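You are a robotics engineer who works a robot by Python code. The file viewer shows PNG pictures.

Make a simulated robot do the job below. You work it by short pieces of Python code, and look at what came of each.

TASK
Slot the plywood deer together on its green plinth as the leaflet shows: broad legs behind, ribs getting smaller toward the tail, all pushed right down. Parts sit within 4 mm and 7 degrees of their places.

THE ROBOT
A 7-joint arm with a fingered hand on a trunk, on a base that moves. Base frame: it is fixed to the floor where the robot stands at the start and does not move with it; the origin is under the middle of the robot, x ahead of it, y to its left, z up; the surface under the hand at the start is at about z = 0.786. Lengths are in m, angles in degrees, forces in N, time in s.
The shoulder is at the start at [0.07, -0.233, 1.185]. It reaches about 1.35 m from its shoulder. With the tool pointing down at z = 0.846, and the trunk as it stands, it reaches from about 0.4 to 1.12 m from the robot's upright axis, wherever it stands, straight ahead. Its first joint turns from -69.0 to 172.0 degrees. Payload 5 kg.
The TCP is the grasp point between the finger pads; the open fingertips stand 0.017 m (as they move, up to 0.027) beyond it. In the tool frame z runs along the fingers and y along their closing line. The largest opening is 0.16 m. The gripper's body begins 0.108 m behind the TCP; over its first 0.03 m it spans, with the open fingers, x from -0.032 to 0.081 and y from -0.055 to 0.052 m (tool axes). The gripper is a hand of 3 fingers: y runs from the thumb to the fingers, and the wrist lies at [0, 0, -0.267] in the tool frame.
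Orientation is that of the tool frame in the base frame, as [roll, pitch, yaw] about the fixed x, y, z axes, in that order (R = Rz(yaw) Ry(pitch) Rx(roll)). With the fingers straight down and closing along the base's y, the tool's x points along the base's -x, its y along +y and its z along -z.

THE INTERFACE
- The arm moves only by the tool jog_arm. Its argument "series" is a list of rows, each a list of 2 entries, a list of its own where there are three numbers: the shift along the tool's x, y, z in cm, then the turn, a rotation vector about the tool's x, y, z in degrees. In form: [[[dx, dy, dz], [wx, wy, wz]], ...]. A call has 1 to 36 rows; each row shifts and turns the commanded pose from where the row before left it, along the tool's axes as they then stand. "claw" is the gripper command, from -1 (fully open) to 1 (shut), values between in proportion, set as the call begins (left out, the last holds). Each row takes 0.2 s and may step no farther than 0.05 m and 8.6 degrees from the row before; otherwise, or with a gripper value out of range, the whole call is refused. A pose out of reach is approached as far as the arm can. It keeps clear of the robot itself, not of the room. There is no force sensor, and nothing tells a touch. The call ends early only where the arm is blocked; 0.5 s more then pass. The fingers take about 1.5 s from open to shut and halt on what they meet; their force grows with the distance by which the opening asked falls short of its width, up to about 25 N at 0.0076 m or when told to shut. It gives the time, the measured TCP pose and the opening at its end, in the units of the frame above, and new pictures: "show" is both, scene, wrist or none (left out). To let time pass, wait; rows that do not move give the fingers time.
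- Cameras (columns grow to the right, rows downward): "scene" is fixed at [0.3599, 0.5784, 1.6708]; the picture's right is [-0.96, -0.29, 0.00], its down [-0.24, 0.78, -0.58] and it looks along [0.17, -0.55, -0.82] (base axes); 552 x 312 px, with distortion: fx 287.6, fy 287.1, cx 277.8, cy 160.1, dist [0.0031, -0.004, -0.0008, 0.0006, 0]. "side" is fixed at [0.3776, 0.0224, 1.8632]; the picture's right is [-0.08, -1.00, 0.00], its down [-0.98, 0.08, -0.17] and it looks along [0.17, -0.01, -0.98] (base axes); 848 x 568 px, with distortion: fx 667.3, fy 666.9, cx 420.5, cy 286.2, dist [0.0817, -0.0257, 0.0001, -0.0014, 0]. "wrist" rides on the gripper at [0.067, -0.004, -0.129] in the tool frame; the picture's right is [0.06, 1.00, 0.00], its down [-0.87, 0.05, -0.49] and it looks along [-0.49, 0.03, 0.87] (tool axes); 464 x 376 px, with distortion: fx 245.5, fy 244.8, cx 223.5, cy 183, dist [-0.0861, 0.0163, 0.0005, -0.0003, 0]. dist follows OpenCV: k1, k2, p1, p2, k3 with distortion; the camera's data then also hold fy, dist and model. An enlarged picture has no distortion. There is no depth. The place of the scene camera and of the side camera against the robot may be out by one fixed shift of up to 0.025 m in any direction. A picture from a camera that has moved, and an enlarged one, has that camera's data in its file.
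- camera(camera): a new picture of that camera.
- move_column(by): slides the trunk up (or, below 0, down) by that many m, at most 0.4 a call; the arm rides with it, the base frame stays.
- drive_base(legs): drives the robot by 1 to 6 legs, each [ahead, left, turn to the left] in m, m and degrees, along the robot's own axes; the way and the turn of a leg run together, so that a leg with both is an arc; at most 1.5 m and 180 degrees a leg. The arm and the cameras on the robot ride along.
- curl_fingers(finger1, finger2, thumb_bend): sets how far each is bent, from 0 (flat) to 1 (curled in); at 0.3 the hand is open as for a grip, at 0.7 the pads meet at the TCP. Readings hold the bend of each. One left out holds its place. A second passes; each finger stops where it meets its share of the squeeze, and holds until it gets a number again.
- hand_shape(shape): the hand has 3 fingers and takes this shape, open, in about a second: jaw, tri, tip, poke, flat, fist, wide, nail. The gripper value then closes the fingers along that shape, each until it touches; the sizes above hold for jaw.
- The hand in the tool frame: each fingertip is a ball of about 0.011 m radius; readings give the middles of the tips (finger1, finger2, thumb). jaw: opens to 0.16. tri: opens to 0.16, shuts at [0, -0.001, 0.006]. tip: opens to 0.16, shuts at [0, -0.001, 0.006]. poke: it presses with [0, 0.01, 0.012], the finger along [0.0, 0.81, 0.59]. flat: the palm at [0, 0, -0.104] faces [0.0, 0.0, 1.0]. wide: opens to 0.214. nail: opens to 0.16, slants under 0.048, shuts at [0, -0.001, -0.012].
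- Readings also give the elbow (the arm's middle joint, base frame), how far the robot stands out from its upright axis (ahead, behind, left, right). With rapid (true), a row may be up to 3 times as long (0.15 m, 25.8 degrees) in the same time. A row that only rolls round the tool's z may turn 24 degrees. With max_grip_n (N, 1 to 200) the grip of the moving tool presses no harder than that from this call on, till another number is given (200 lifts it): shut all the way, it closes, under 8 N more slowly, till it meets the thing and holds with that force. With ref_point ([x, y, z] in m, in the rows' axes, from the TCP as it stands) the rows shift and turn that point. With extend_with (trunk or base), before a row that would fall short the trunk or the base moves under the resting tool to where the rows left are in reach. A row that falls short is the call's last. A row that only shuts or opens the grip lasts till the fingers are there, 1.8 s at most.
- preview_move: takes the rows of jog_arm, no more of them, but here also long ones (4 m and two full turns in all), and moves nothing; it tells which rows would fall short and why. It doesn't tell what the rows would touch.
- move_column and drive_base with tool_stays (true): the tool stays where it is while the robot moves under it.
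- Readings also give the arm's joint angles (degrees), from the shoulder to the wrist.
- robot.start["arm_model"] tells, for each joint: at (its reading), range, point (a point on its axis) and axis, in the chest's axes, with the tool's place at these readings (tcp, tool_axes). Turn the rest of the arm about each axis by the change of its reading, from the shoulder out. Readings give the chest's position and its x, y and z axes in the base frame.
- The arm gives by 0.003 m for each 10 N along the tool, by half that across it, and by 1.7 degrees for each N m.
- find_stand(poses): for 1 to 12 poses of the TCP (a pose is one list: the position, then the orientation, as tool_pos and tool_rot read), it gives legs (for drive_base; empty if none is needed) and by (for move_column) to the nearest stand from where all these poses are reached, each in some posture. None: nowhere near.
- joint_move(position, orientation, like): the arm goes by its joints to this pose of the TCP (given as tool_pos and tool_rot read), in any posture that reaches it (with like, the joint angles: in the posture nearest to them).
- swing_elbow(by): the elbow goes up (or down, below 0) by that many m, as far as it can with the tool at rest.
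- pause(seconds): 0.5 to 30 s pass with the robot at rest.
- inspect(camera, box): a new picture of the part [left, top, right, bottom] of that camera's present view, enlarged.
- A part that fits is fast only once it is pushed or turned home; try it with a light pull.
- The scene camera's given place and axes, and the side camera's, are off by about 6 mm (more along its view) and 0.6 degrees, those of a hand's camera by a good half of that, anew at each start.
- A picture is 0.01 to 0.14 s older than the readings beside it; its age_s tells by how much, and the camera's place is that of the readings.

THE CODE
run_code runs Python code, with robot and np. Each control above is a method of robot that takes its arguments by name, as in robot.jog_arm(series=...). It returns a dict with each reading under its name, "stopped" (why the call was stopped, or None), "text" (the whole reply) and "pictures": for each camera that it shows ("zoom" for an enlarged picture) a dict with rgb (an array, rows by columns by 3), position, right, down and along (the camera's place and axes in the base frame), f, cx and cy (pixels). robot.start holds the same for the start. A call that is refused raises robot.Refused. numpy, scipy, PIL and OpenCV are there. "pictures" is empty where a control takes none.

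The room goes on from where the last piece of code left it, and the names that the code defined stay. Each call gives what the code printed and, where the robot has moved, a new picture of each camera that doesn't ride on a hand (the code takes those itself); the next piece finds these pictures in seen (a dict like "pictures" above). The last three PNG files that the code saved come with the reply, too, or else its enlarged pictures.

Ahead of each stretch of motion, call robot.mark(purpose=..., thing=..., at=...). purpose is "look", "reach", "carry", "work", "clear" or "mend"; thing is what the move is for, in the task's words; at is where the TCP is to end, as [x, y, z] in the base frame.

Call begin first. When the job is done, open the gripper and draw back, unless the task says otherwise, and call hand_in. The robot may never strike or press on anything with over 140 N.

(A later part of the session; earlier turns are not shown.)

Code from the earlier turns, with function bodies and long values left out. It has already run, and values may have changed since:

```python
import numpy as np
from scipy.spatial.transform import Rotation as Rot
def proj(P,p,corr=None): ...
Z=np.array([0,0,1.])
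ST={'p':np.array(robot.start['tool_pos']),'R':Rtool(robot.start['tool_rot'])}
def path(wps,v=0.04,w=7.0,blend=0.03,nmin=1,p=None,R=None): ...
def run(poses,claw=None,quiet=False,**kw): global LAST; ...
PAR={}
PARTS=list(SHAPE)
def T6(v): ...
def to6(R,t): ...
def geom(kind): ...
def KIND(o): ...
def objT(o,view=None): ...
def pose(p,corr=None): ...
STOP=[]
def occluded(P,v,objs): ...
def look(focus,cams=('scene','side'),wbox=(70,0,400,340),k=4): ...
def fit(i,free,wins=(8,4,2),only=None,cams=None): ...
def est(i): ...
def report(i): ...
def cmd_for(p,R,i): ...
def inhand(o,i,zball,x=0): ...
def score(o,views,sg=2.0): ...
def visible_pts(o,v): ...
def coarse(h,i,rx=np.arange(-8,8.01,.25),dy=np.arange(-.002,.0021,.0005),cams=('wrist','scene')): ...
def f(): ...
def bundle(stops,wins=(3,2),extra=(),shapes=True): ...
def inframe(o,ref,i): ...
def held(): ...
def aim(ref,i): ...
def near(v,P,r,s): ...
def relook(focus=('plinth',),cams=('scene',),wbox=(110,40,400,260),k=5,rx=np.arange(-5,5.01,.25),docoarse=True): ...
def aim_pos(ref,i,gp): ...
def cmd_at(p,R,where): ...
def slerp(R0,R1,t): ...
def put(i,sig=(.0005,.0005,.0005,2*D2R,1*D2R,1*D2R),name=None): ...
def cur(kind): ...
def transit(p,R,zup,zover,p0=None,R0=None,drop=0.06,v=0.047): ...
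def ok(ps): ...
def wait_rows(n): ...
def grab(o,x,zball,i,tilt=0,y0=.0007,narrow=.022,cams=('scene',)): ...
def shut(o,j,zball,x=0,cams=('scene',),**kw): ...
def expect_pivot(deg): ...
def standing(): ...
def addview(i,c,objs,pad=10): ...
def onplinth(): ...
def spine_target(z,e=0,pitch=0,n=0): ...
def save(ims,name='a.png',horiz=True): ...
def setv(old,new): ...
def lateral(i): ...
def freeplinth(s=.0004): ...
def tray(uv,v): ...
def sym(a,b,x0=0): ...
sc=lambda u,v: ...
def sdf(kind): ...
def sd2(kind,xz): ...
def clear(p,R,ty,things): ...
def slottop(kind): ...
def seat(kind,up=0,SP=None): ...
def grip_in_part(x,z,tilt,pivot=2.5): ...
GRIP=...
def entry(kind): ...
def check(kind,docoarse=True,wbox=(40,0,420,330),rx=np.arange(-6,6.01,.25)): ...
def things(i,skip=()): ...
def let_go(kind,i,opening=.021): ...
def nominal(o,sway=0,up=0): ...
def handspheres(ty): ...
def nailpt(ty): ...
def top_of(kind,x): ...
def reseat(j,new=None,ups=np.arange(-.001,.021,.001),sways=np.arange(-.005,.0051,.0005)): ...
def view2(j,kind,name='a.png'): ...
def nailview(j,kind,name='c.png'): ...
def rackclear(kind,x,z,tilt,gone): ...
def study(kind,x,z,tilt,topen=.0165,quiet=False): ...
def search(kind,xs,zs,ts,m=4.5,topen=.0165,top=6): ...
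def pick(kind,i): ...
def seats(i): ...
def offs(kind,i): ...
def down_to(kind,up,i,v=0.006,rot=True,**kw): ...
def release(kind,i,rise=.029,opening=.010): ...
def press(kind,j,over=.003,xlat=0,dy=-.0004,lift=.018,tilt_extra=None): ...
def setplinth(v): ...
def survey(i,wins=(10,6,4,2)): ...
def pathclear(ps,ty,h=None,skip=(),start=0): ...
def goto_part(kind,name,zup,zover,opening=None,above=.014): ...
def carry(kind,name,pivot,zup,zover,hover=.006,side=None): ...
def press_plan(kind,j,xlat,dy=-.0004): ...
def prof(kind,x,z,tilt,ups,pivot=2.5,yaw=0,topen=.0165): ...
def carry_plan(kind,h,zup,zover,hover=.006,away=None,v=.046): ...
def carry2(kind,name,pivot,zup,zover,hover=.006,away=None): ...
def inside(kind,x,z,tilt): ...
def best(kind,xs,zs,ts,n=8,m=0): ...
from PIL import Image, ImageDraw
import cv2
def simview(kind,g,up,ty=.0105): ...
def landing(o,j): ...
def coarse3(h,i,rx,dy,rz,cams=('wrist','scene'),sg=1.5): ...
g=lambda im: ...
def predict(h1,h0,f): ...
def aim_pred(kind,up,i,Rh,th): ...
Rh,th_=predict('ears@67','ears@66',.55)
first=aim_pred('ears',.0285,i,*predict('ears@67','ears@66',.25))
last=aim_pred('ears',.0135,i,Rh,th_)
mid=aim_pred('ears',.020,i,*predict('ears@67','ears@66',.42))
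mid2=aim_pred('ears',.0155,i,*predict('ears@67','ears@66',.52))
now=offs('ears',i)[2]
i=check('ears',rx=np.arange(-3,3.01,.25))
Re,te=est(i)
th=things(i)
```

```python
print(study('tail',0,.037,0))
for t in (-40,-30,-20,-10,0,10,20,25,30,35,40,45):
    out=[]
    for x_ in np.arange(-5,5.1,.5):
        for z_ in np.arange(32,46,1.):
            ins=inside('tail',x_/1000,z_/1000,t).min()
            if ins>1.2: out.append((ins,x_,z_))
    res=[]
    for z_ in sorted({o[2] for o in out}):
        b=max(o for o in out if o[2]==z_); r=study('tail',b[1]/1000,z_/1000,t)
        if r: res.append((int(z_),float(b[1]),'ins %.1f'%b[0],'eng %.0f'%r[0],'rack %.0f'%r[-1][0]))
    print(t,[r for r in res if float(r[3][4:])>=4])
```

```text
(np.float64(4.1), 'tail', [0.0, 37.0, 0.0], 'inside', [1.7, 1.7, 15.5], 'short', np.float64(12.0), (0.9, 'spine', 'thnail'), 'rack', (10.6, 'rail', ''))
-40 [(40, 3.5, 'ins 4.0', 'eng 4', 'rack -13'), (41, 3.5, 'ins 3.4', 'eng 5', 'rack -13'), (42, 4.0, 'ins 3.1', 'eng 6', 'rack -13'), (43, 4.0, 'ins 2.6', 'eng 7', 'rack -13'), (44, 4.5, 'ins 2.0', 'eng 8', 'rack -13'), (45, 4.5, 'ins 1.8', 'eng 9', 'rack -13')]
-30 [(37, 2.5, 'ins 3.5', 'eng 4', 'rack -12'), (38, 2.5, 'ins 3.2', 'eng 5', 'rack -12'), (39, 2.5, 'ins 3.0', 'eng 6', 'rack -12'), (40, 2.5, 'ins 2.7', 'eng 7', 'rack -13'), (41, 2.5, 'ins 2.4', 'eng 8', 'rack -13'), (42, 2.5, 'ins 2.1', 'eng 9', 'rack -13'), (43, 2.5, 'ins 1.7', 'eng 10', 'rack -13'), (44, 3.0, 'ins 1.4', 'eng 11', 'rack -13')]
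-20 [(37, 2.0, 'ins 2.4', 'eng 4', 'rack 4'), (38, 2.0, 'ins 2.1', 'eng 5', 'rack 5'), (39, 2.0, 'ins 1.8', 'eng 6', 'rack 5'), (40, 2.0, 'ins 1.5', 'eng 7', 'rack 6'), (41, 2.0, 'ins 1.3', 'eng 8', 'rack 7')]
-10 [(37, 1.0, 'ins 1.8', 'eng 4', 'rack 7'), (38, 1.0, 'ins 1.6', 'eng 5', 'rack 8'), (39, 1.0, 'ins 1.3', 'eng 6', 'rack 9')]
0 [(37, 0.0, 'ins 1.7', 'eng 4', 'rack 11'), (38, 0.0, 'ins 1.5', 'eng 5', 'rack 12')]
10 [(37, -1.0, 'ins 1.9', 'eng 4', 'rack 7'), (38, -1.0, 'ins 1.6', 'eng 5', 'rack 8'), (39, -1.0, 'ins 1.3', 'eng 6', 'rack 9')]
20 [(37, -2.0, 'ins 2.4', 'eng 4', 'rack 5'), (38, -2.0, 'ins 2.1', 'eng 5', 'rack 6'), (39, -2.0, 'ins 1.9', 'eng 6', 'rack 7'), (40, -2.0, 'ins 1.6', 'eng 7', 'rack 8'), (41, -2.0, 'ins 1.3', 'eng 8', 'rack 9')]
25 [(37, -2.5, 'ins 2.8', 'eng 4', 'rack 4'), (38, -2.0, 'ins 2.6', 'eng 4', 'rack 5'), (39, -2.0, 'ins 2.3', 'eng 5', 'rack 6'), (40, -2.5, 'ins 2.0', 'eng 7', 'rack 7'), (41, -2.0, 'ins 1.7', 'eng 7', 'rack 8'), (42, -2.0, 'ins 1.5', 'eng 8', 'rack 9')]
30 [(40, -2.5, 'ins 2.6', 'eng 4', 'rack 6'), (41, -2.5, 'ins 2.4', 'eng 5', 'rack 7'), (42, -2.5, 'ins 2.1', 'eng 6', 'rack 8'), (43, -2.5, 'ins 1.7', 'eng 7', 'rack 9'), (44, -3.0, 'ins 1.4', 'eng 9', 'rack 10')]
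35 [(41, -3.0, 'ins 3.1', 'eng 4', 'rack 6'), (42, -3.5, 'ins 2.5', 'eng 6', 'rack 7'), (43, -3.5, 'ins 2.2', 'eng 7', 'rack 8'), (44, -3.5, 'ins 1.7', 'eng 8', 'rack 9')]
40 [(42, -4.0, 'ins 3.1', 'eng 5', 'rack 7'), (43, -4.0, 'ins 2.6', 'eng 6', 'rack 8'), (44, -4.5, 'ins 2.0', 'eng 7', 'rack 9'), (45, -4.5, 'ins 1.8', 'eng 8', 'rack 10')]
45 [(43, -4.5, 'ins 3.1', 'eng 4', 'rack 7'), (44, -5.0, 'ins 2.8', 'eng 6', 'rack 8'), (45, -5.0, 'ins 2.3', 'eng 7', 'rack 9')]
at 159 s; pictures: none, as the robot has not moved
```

```python
GRIP['tail']=(0,.0378,0)
i=goto_part('tail','tail',zup=1.10,zover=0.99,opening=.03)
a,b=survey(i); seats(i)
v=STOP[i]['views']; P=objT('tail')[1]+Z*.035; save([near(v[0],P,(420,420),1.0),near(v[1],P,(130,130),3.2)])
```

```text
clearance [(11.8, 'tail', 'f1L0tip', 15), (13.0, 'antl', 'f1L0tip', 13), (24.0, 'ears', 'thL0tip', 0), (37.2, 'r2', 'cam', 3)]
[[ 0.711  0.706  0.7    0.694  0.689  0.683  0.677  0.671  0.665  0.66   0.654  0.649  0.647  0.647  0.647  0.647]
 [ 0.422  0.387  0.343  0.298  0.254  0.21   0.166  0.122  0.078  0.034 -0.01  -0.048 -0.06  -0.06  -0.06  -0.06 ]
 [ 1.084  1.089  1.081  1.072  1.061  1.051  1.041  1.031  1.021  1.011  1.001  0.979  0.936  0.891  0.86   0.845]]
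t 162.9 rows 16 pos [0.6454, -0.0582, 0.8462] err mm [-1.8  1.7  1.2] rot err [ 0.21 -0.27  0.15] grip 0.0302 stopped None
  q [14.5, 111.1, -59.3, 102.1, -43.4, 11.4, -39.3] elbow [0.3346, -0.1439, 1.5056] tips [[0.0151, 0.0244, 0.0055], [-0.0148, 0.0241, 0.006], [0.0, -0.0267, 0.0053]]
cam in tool [ 0.0671 -0.0046 -0.1313] [-29.3333   0.0031  86.4521] (1463, 1431, 3) 969.3
n 525 median px 0.32 in 1px 0.93
stop 71 est [ 0.6455 -0.0586  0.8472] | cmd-est [ 1.7 -1.3 -2.2] [-0.26  0.1  -0.19] | read-est [-0.07  0.4  -1.  ] [-0.06 -0.16 -0.04] | cam-est [ 0.31 -0.13  0.55] [-0.14 -0.22 -0.03]
tail grip point in tool mm [ 1.47 -1.   21.39] foot [ 1.65 -0.96 59.19] rot [-0.05  0.28  0.19]
n 2256 median px 0.21 in 1px 0.94
plinth residual px [0.5  0.43]
   fleg@p11 [ 61.8    0.33 -17.12] [ -0.01   0.03 -90.04]
   rleg@p19 [-62.17   0.39 -17.21] [  0.01   0.09 -90.01]
   r1@p59 [35.53  0.38 72.84] [  0.07   0.16 -89.64]
   r2@p50 [11.8   0.68 77.37] [ -0.01   0.36 -90.08]
   r3@p42 [-12.21   0.86  83.  ] [  0.1    0.63 -90.  ]
   r4@p33 [-36.01   0.51  88.55] [  0.15   0.52 -89.91]
   ears@p69 [ 79.55   0.58 192.38] [  0.12   0.04 -89.47]
   spine@p26 [-0.31  0.29 87.85] [  -0.02   -0.08 -179.87]
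r1@p59 off its target: mm [ 0.   -0.14  0.61] deg [0.15 0.14 0.23]
r2@p50 off its target: mm [-0.35  0.12  0.64] deg [ 0.07  0.34 -0.21]
r3@p42 off its target: mm [-0.59  0.11  0.53] deg [ 0.18  0.61 -0.13]
r4@p33 off its target: mm [-0.3   0.3   1.05] deg [ 0.23  0.5  -0.04]
ears@p69 off its target: mm [-0.14 -0.09 -0.01] deg [0.2  0.02 0.4 ]
at 163 s; pictures: scene, side, a.png
```

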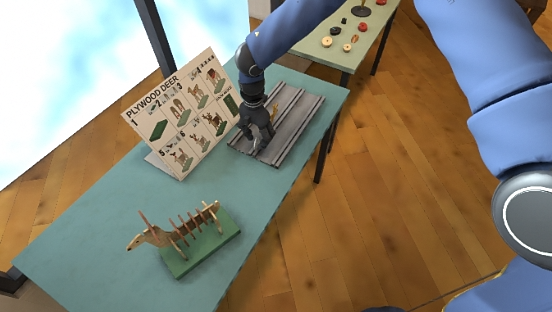

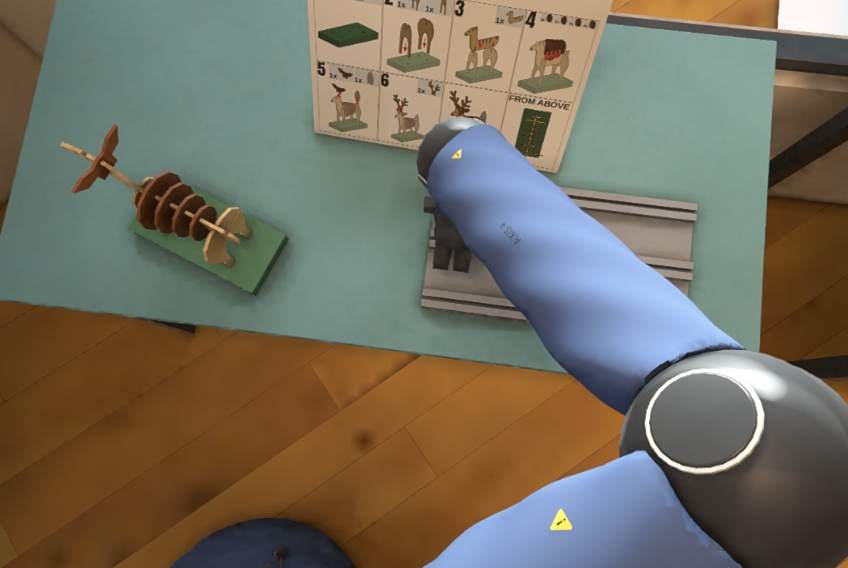

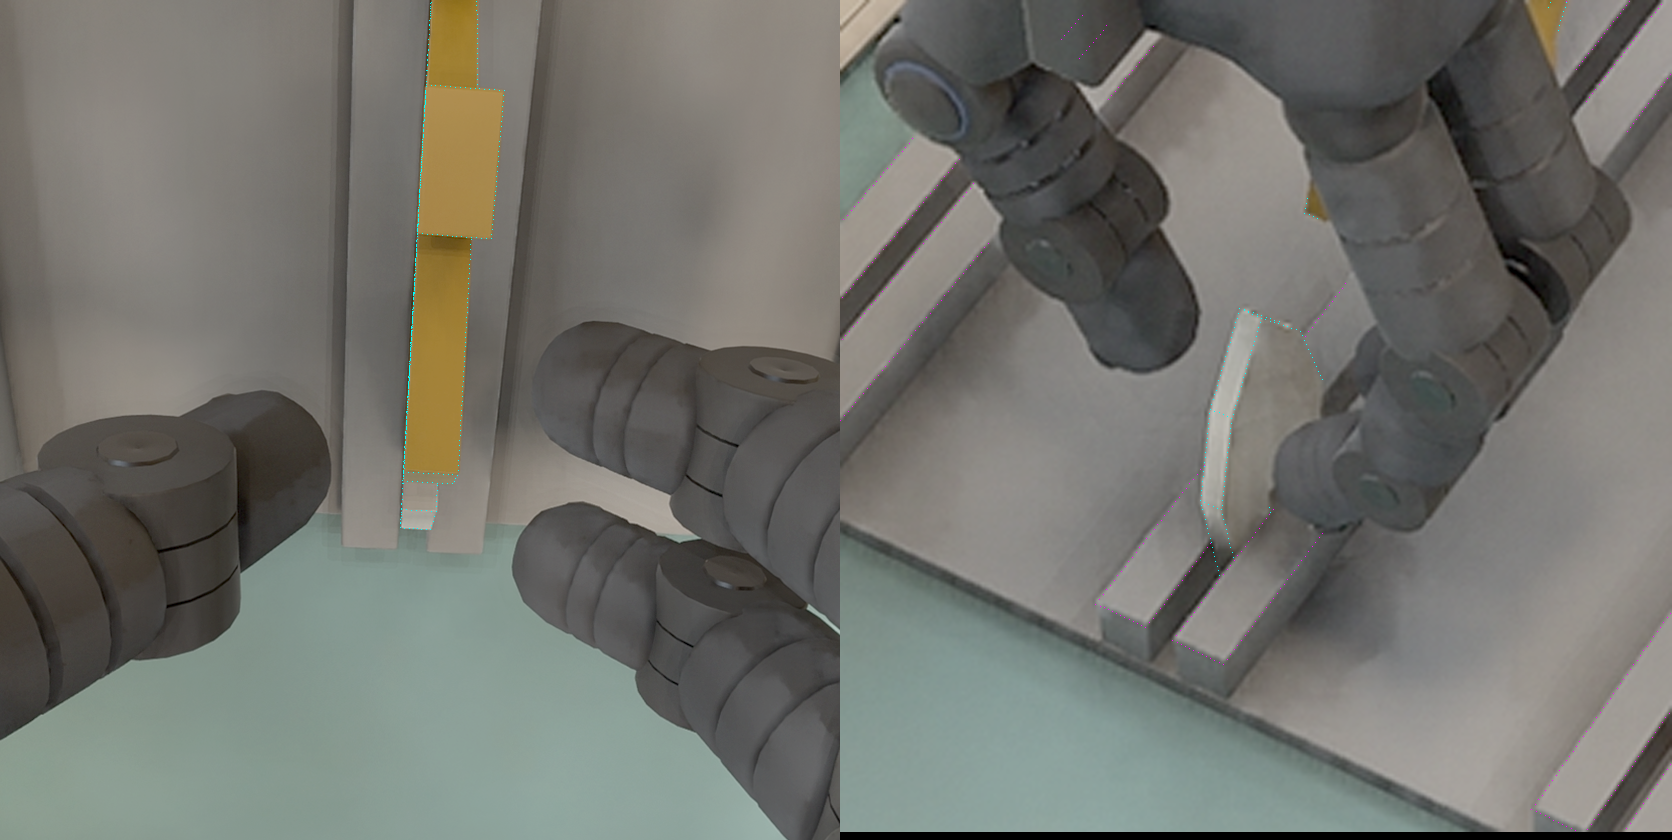

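```python
x,z,tilt=GRIP['tail']; Re,te=est(i); print(clear(te-Z*.0157,Re,.021,{'antl':objT('antl')}),clear(te-Z*.0157,Re,.0105,{'antl':objT('antl')}))
j=grab('tail',x,z+.0003,i,tilt,y0=.0005); landing('tail',j)
v=STOP[j]['views']; save([near(v[0],P,(330,420),1.0),near(v[1],P,(130,130),3.2)])
```

```text
[(23.8, 'antl', 'thJ1')] [(18.4, 'antl', 'thJ1')]
t 163.7 rows 2 pos [0.648, -0.0619, 0.8324] err mm [-0.4 -0.4  2.8] rot err [ 0.37 -0.35 -0.16] grip 0.021 stopped None
cam in tool [ 0.0667 -0.0036 -0.1289] [-29.498    0.0504  86.4443] (1408, 1255, 3) 970.1
n 246 median px 0.27 in 1px 0.94
stop 72 est [ 0.6473 -0.0616  0.8321] | cmd-est [ 1.02  0.05 -2.52] [-0.44  0.28  0.15] | read-est [ 0.65 -0.31  0.28] [-0.07 -0.07 -0.01] | cam-est [ 0.11  0.14 -0.4 ] [ 0.01 -0.11  0.02]
tail grip point in tool mm [-1.14  1.47  6.02] foot [-1.    1.56 44.12] rot [-0.13  0.21 -0.34]
tips on the part mm [[16.2, 38.1], [-13.8, 38.2], [1.2, 39.6]] inside [ 0.1  2.3 14. ] y [1.4 1.6 1.5]
over the rail mm 12.6
at 164 s; pictures: scene, side, a.png
```

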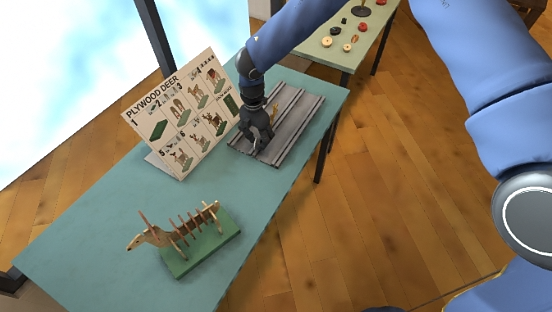

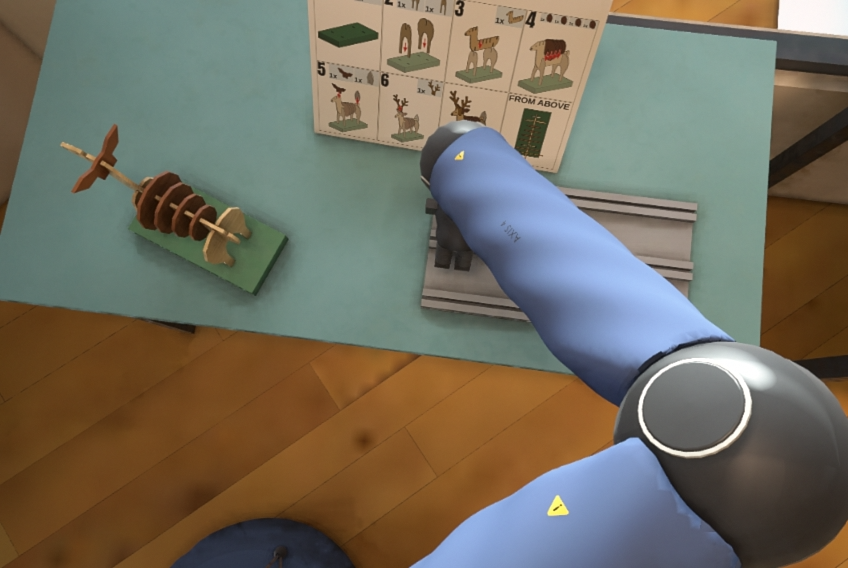

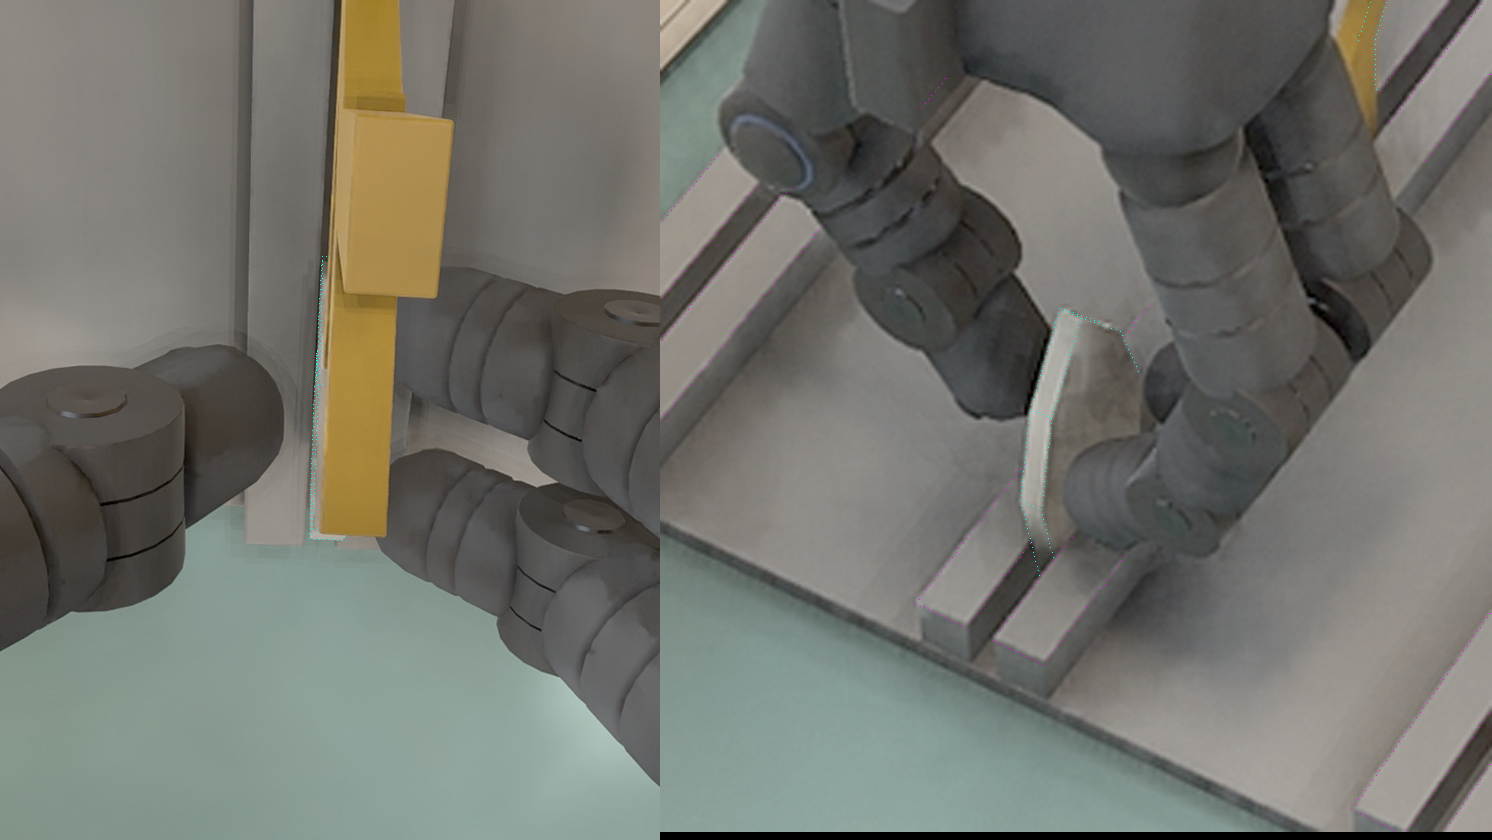

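```python
def overlay2(v,objs,box,s=1,gam=.6):
    im=np.clip(255*(v['rgb']/255.)**gam,0,255).astype(np.uint8); l,t_,r_,b_=[int(a) for a in box]; l=max(l,0); t_=max(t_,0)
    im=cv2.resize(im[t_:b_,l:r_],None,fx=s,fy=s,interpolation=cv2.INTER_CUBIC); C,Rc=pose(v)
    for o in objs:
        Vx,E=geom(KIND(o)); R,t=objT(o,v); Pw=Vx@R.T+t
        P=np.concatenate([Pw[a]+(Pw[b]-Pw[a])*np.linspace(0,1,int(2+np.linalg.norm(Pw[a]-Pw[b])/.0005))[:,None] for a,b in E]); P=P[(P-C)@Rc[:,2]>.02]
        c=(proj(P,v)-[l,t_]+.5)*s-.5; k_=(c[:,0]>=0)&(c[:,1]>=0)&(c[:,0]<im.shape[1]-1)&(c[:,1]<im.shape[0]-1)
        if not k_.any(): continue
        c=c[k_][~occluded(P[k_],v,STOP[v['stop']]['objs'])]; ij=np.round(c).astype(int); im[ij[:,1],ij[:,0]]=(0,255,255) if KIND(o) in PARTS else (255,0,255)
    return Image.fromarray(im)
v=STOP[j]['views'][0]; c=proj(P,v); save([overlay2(v,['antl','tail','rack'],(c[0]-200,c[1]-350,c[0]+250,c[1]+200),2)])
```

```text
at 164 s; pictures: a.png
```

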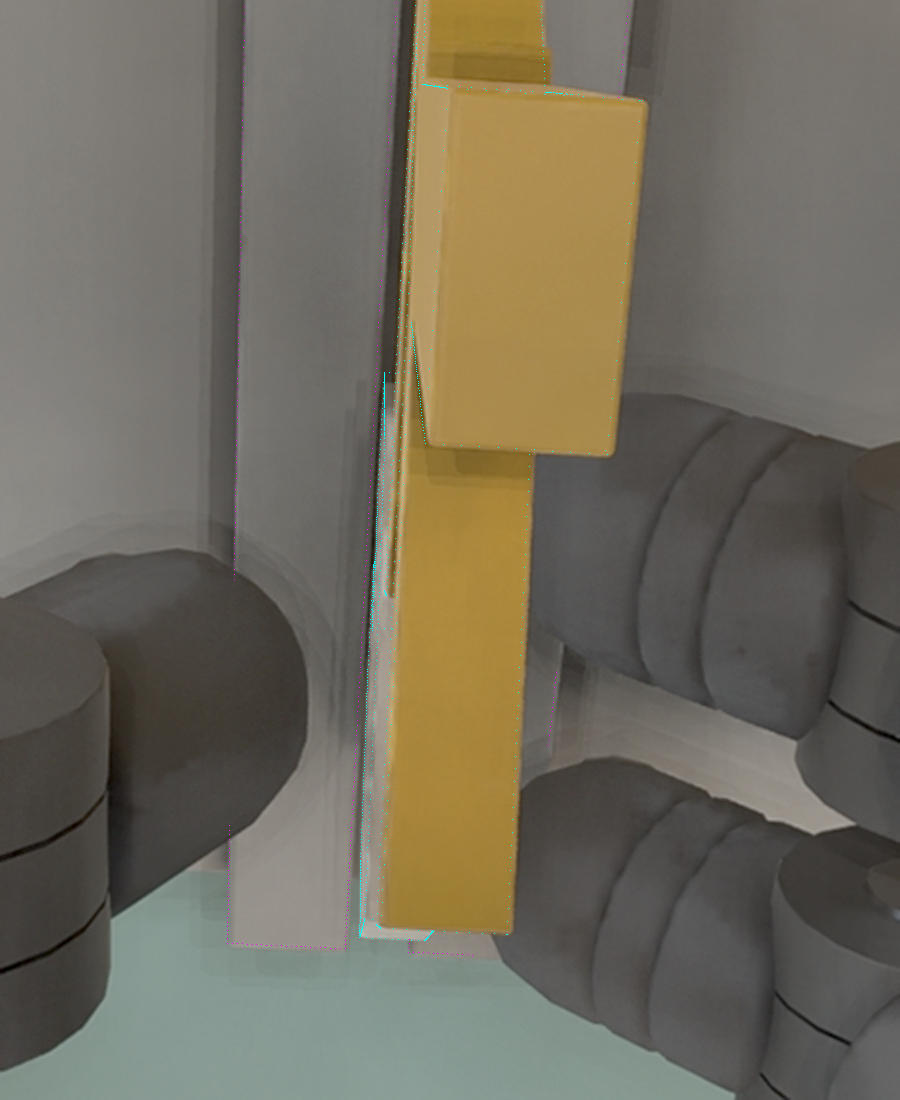

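```python
run([(ST['p']+ST['R']@np.array([-.0008,.0004,.0002]),ST['R'])],quiet=True)
j=look(['tail'],cams=('scene',),wbox=(90,0,380,330)); fit(j,['adj%d'%j]); report(j); inhand('tail',j,z,x); landing('tail',j)
v=STOP[j]['views'][0]; c=proj(P,v); save([overlay2(v,['antl','tail','rack'],(c[0]-200,c[1]-350,c[0]+250,c[1]+200),1.6)])
```

```text
t 164.2 rows 1 pos [0.6464, -0.0605, 0.831] err mm [-1.7  0.2  1.6] rot err [ 0.37 -0.35 -0.16] grip 0.0228 stopped None
cam in tool [ 0.0671 -0.0049 -0.1299] [-29.4103   0.0938  86.41  ] (1408, 1255, 3) 970.1
n 247 median px 0.27 in 1px 0.94
stop 73 est [ 0.6469 -0.0603  0.8313] | cmd-est [ 1.23 -0.4  -1.92] [-0.35  0.45  0.22] | read-est [-0.52 -0.22 -0.32] [0.02 0.1  0.06] | cam-est [-0.03 -0.65 -0.1 ] [0.02 0.13 0.12]
tail grip point in tool mm [0.04 0.78 5.52] foot [ 0.14  1.   43.32] rot [-0.32  0.16 -0.41]
tips on the part mm [[15.0, 37.3], [-15.0, 37.4], [-0.0, 38.8]] inside [ 1.4  1.3 15.3] y [0.7 0.9 0.8]
over the rail mm 11.8
at 164 s; pictures: scene, side, a.png
```

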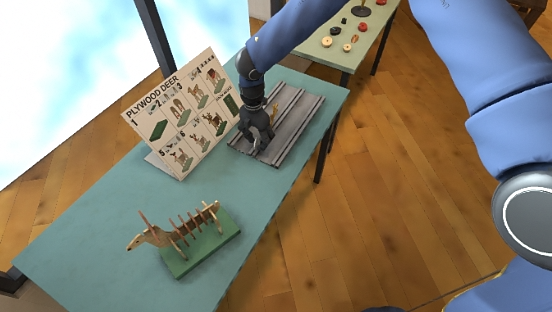

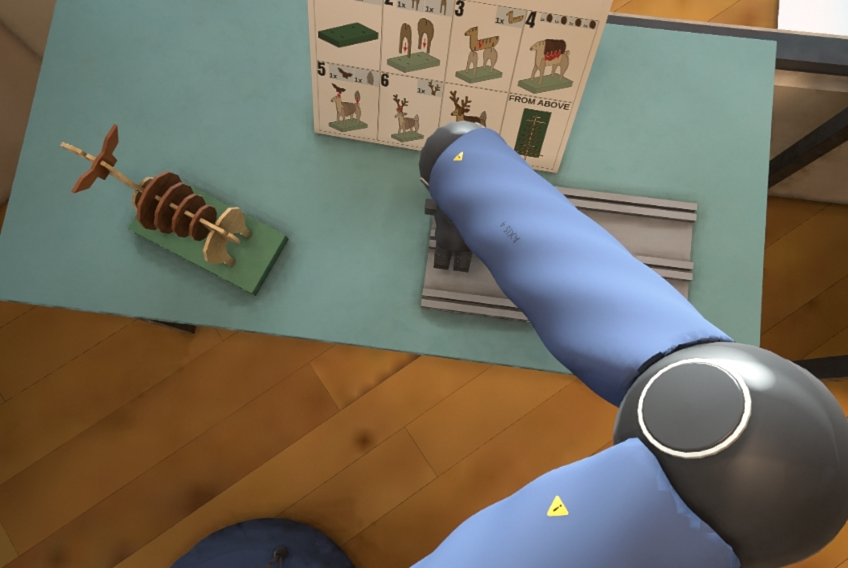

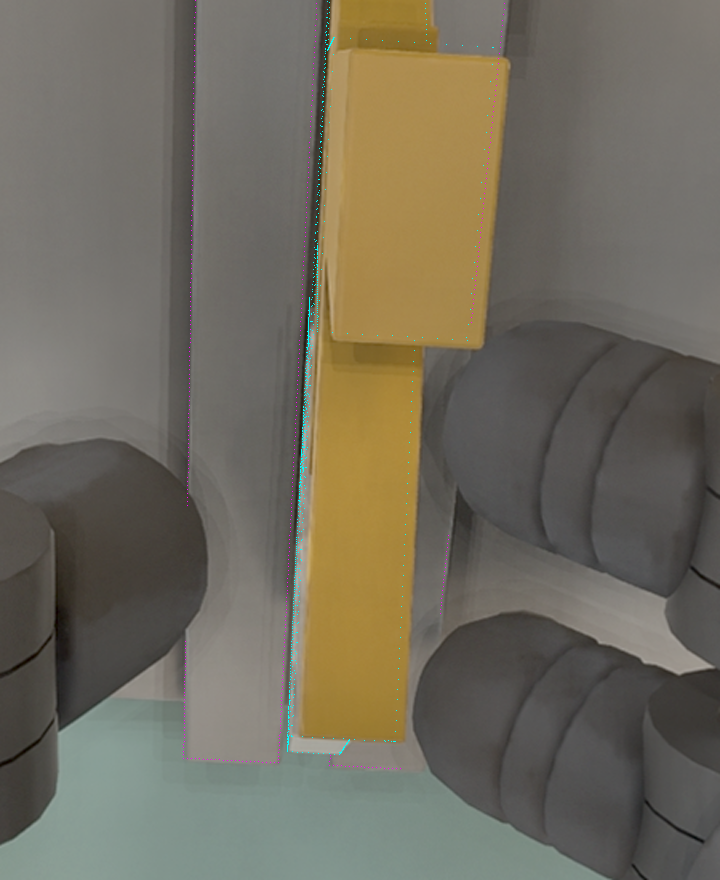

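```python
k,h=shut('tail',j,z,x); landing(h,k)
Ra,ta=objT('antl'); Rr,tr=objT(h,STOP[k]['views'][0]); print('tail in antl frame',(Ra.T@(tr-ta)*1000).round(1))
v=STOP[k]['views']; save([near(v[0],P,(260,330),1.3),near(v[1],P,(100,100),4.3)])
```

```text
t 165.9 rows 1 pos [0.646, -0.0604, 0.8308] err mm [-2.1  0.3  1.4] rot err [ 0.37 -0.35 -0.16] grip 0.0032 stopped None
  q [14.1, 109.8, -59.6, 101.1, -43.0, 10.9, -39.2] elbow [0.3373, -0.143, 1.4952] tips [[0.0146, 0.0101, 0.0062], [-0.0151, 0.0107, 0.0051], [-0.0002, -0.0111, 0.004]]
cam in tool [ 0.0672 -0.005  -0.1299] [-29.434    0.1687  86.4408] (1408, 1255, 3) 970.1
coarse turn -4.0 shift -2.0
n 179 median px 0.29 in 1px 0.97
stop 74 est [ 0.6457 -0.0606  0.8307] | cmd-est [ 2.49 -0.08 -1.31] [-0.39  0.31  0.14] | read-est [0.35 0.19 0.09] [-0.02 -0.04 -0.01] | cam-est [ 0.81 -0.26  0.34] [0.02 0.06 0.02]
tail@74 grip point in tool mm [ 0.4  -1.07  5.58] foot [ 0.27 -0.66 43.37] rot [-0.62 -0.21 -1.  ]
tips on the part mm [[14.6, 37.4], [-15.4, 37.3], [-0.4, 38.9]] inside [ 1.7  1.  15. ] y [-1.3 -0.8 -1.1]
over the rail mm 11.8
tail in antl frame [-91.3   0.3  -0.4]
at 166 s; pictures: scene, side, a.png
```

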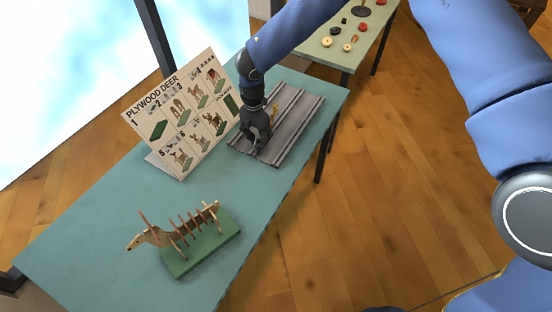

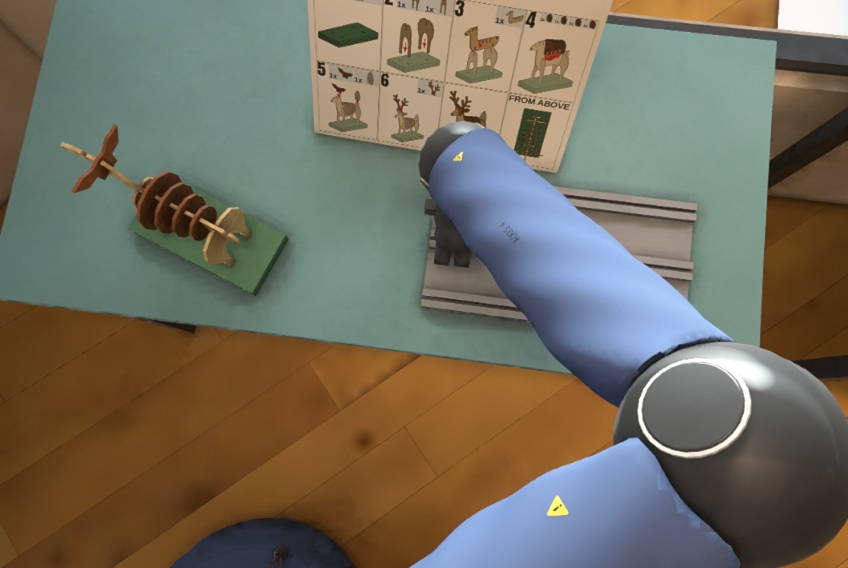

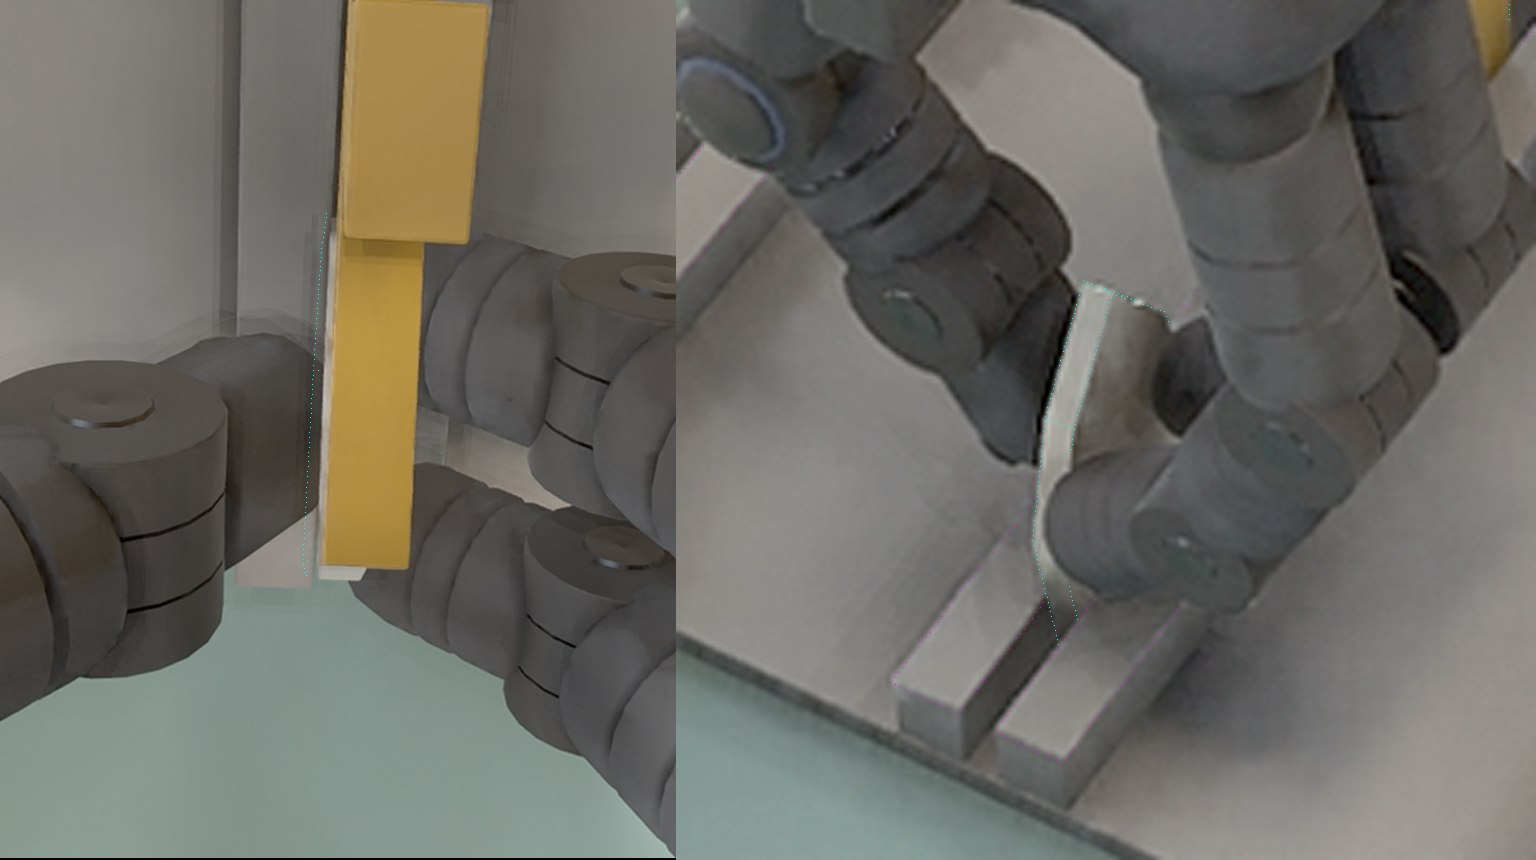

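```python
Rt,tt=est(73); Ro,to=objT('tail'); PAR[h]=to6(Rt.T@Ro,Rt.T@(to-tt)+[0,-.0003,0]); PAR[h][3]%=2*np.pi; inhand(h,k,z,x)
ax=Ro[:,0]*[1,1,0]; ax/=np.linalg.norm(ax); print(ax,entry('tail'))
_check=check
def check(kind,docoarse=True,wbox=(40,0,420,330),rx=np.arange(-6,6.01,.25)): return _check(kind,docoarse and kind!='tail',wbox,rx)
i=carry2('tail','tail',3.5,0.95,1.03,hover=.007,away=-ax*.02)
```

```text
tail@74 grip point in tool mm [0.04 0.48 5.52] foot [ 0.14  0.7  43.32] rot [-0.32  0.16 -0.41]
[-0.2122 -0.9772 -0.    ] 0.03469405916055082
clearance [(6.4, 'spine', 'held', 15), (16.5, 'antl', 'f1L0', 1), (19.5, 'antl', 'held', 0), (20.4, 'rleg', 'held', 15)]
[[ 0.65   0.652  0.652  0.652  0.652  0.652  0.651  0.651  0.65   0.65   0.65   0.649  0.649  0.648  0.647  0.647]
 [-0.05  -0.043 -0.043 -0.042 -0.021  0.005  0.032  0.058  0.084  0.111  0.137  0.163  0.2    0.245  0.271  0.271]
 [ 0.841  0.861  0.88   0.916  0.952  0.964  0.973  0.981  0.989  0.997  1.005  1.013  1.021  1.026  1.015  1.   ]]
t 169.6 rows 16 pos [0.6466, 0.2717, 1.0026] err mm [-0.8  0.3  2.5] rot err [ 0.09 -0.16 -0.06] grip 0.0032 stopped None
  q [-20.9, 120.6, -0.6, 118.3, -58.8, 14.9, -74.5] elbow [0.4391, -0.0108, 1.5917] tips [[0.0146, 0.0101, 0.0062], [-0.0151, 0.0107, 0.0051], [-0.0002, -0.0111, 0.004]]
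cam in tool [ 0.0674 -0.0058 -0.128 ] [-29.5385   0.0964  86.4384] (1428, 1648, 3) 965.4
n 892 median px 0.36 in 1px 0.87
n 1793 median px 0.28 in 1px 0.92
stop 75 est [0.6477 0.2725 1.0017] | cmd-est [-0.29 -1.09 -1.56] [-0.18  0.01  0.06] | read-est [-1.14 -0.81  0.93] [-0.09 -0.15  0.  ] | cam-est [-0.09  0.23 -0.67] [-0.05 -0.02  0.03]
tail@75 grip point in tool mm [0.37 0.04 4.95] foot [ 0.33 -1.86 42.7 ] rot [ 2.88 -0.03 -1.71]
tail@75 off its target: mm [-0.37  1.11 41.43] deg [-0.14  0.33  1.23]
entry at 34.7
bridge off mm [-0.2779  1.152  41.4256]
at 170 s; pictures: scene, side, a.png
```

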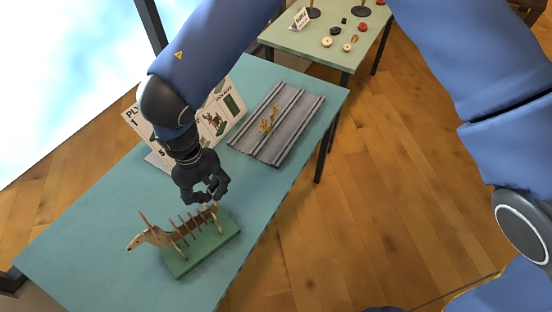

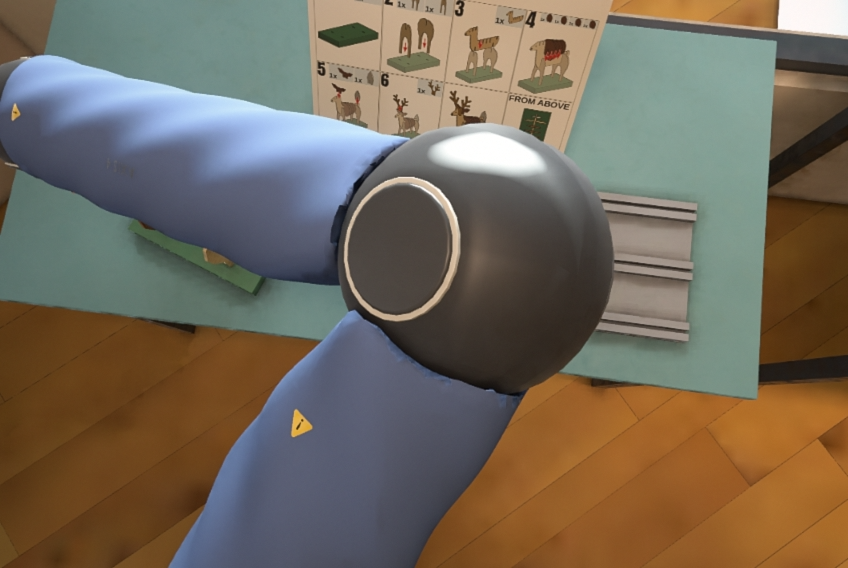

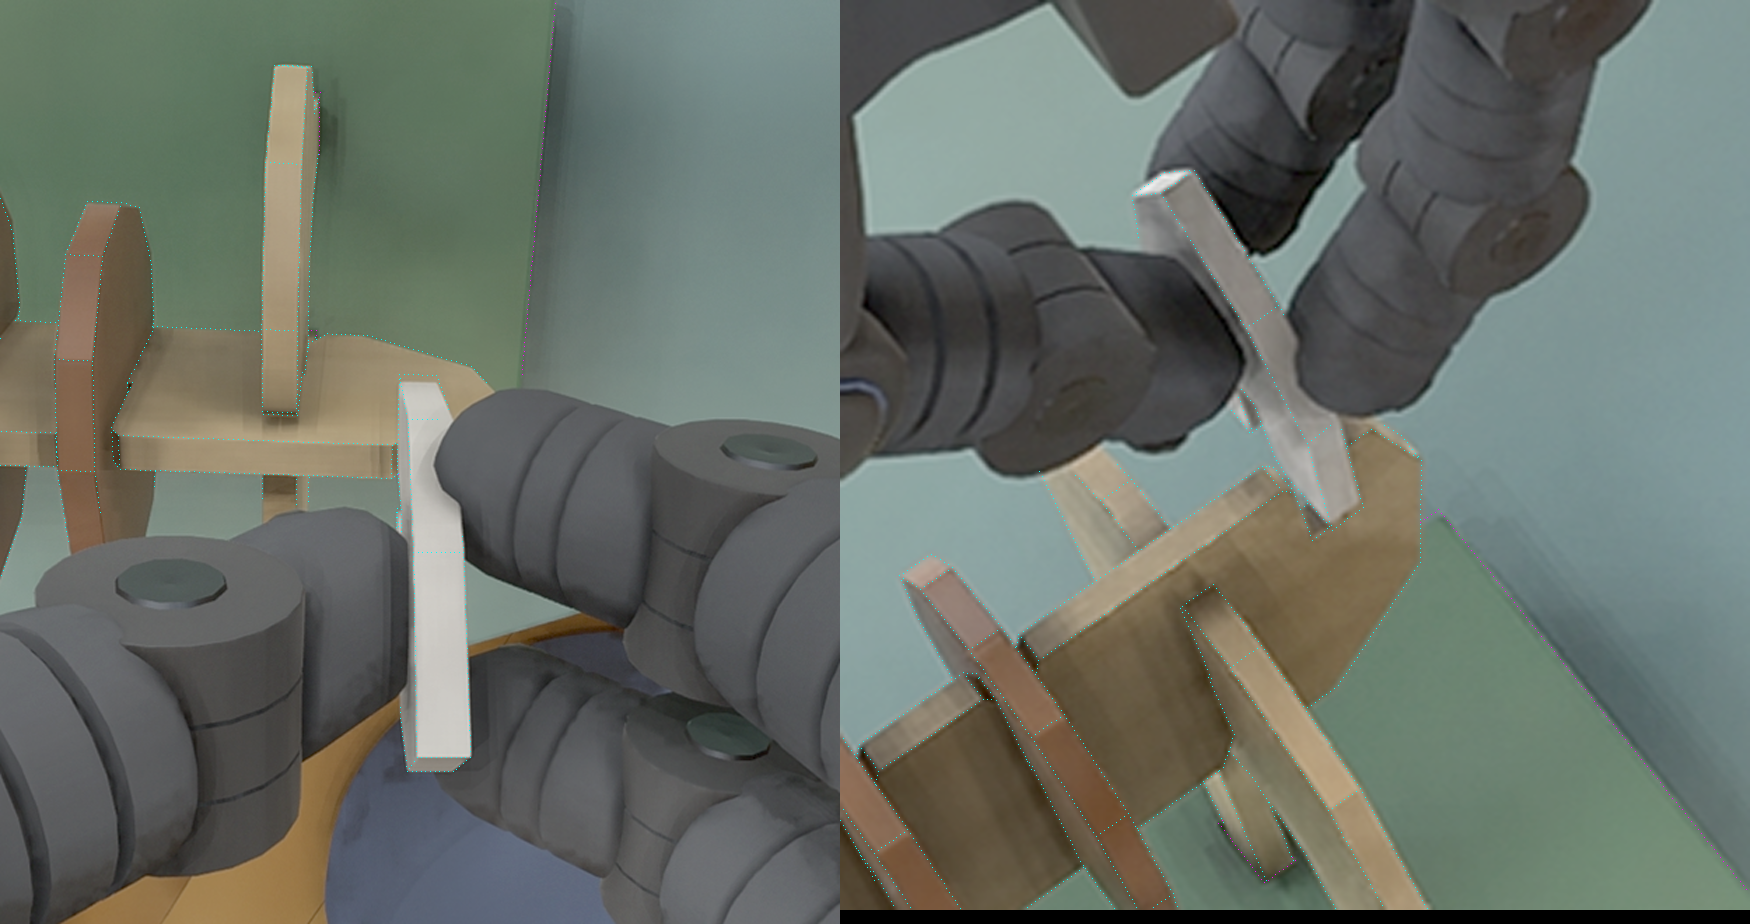

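```python
i=down_to('tail',.0185,i,v=.009,rot=False)
```

```text
t 170.9 rows 5 pos [0.6464, 0.2717, 0.9784] err mm [-0.6  1.4  1.2] rot err [ 0.09 -0.16 -0.16] grip 0.0032 stopped None
  q [-23.1, 119.8, -0.5, 118.2, -57.6, 13.0, -74.5] elbow [0.4463, -0.0059, 1.5737] tips [[0.0154, 0.0086, 0.0054], [-0.0151, 0.0107, 0.0051], [-0.0002, -0.0111, 0.004]]
cam in tool [ 0.0662 -0.004  -0.1299] [-29.4468   0.0292  86.4596] (1428, 1648, 3) 965.4
n 729 median px 0.44 in 1px 0.82
n 1601 median px 0.36 in 1px 0.9
stop 76 est [0.6468 0.2711 0.9794] | cmd-est [ 0.25 -0.87 -2.23] [-0.26  0.03  0.06] | read-est [-0.39  0.56 -1.02] [-0.17 -0.13 -0.1 ] | cam-est [-1.03  0.86 -0.75] [-0.12 -0.11 -0.09]
tail@76 grip point in tool mm [0.26 0.05 5.17] foot [ 0.28 -1.83 42.92] rot [ 2.86  0.08 -1.8 ]
tail@76 off its target: mm [-0.49 -0.5  18.96] deg [-0.08  0.25  1.33]
entry at 34.7
bridge off mm [-0.4272 -0.4731 18.9552]
[(10.0, 'spine', 'thnail'), (17.5, 'rleg', 'thnail'), (25.6, 'r4', 'thL0')]
at 171 s; pictures: scene, side, a.png
```

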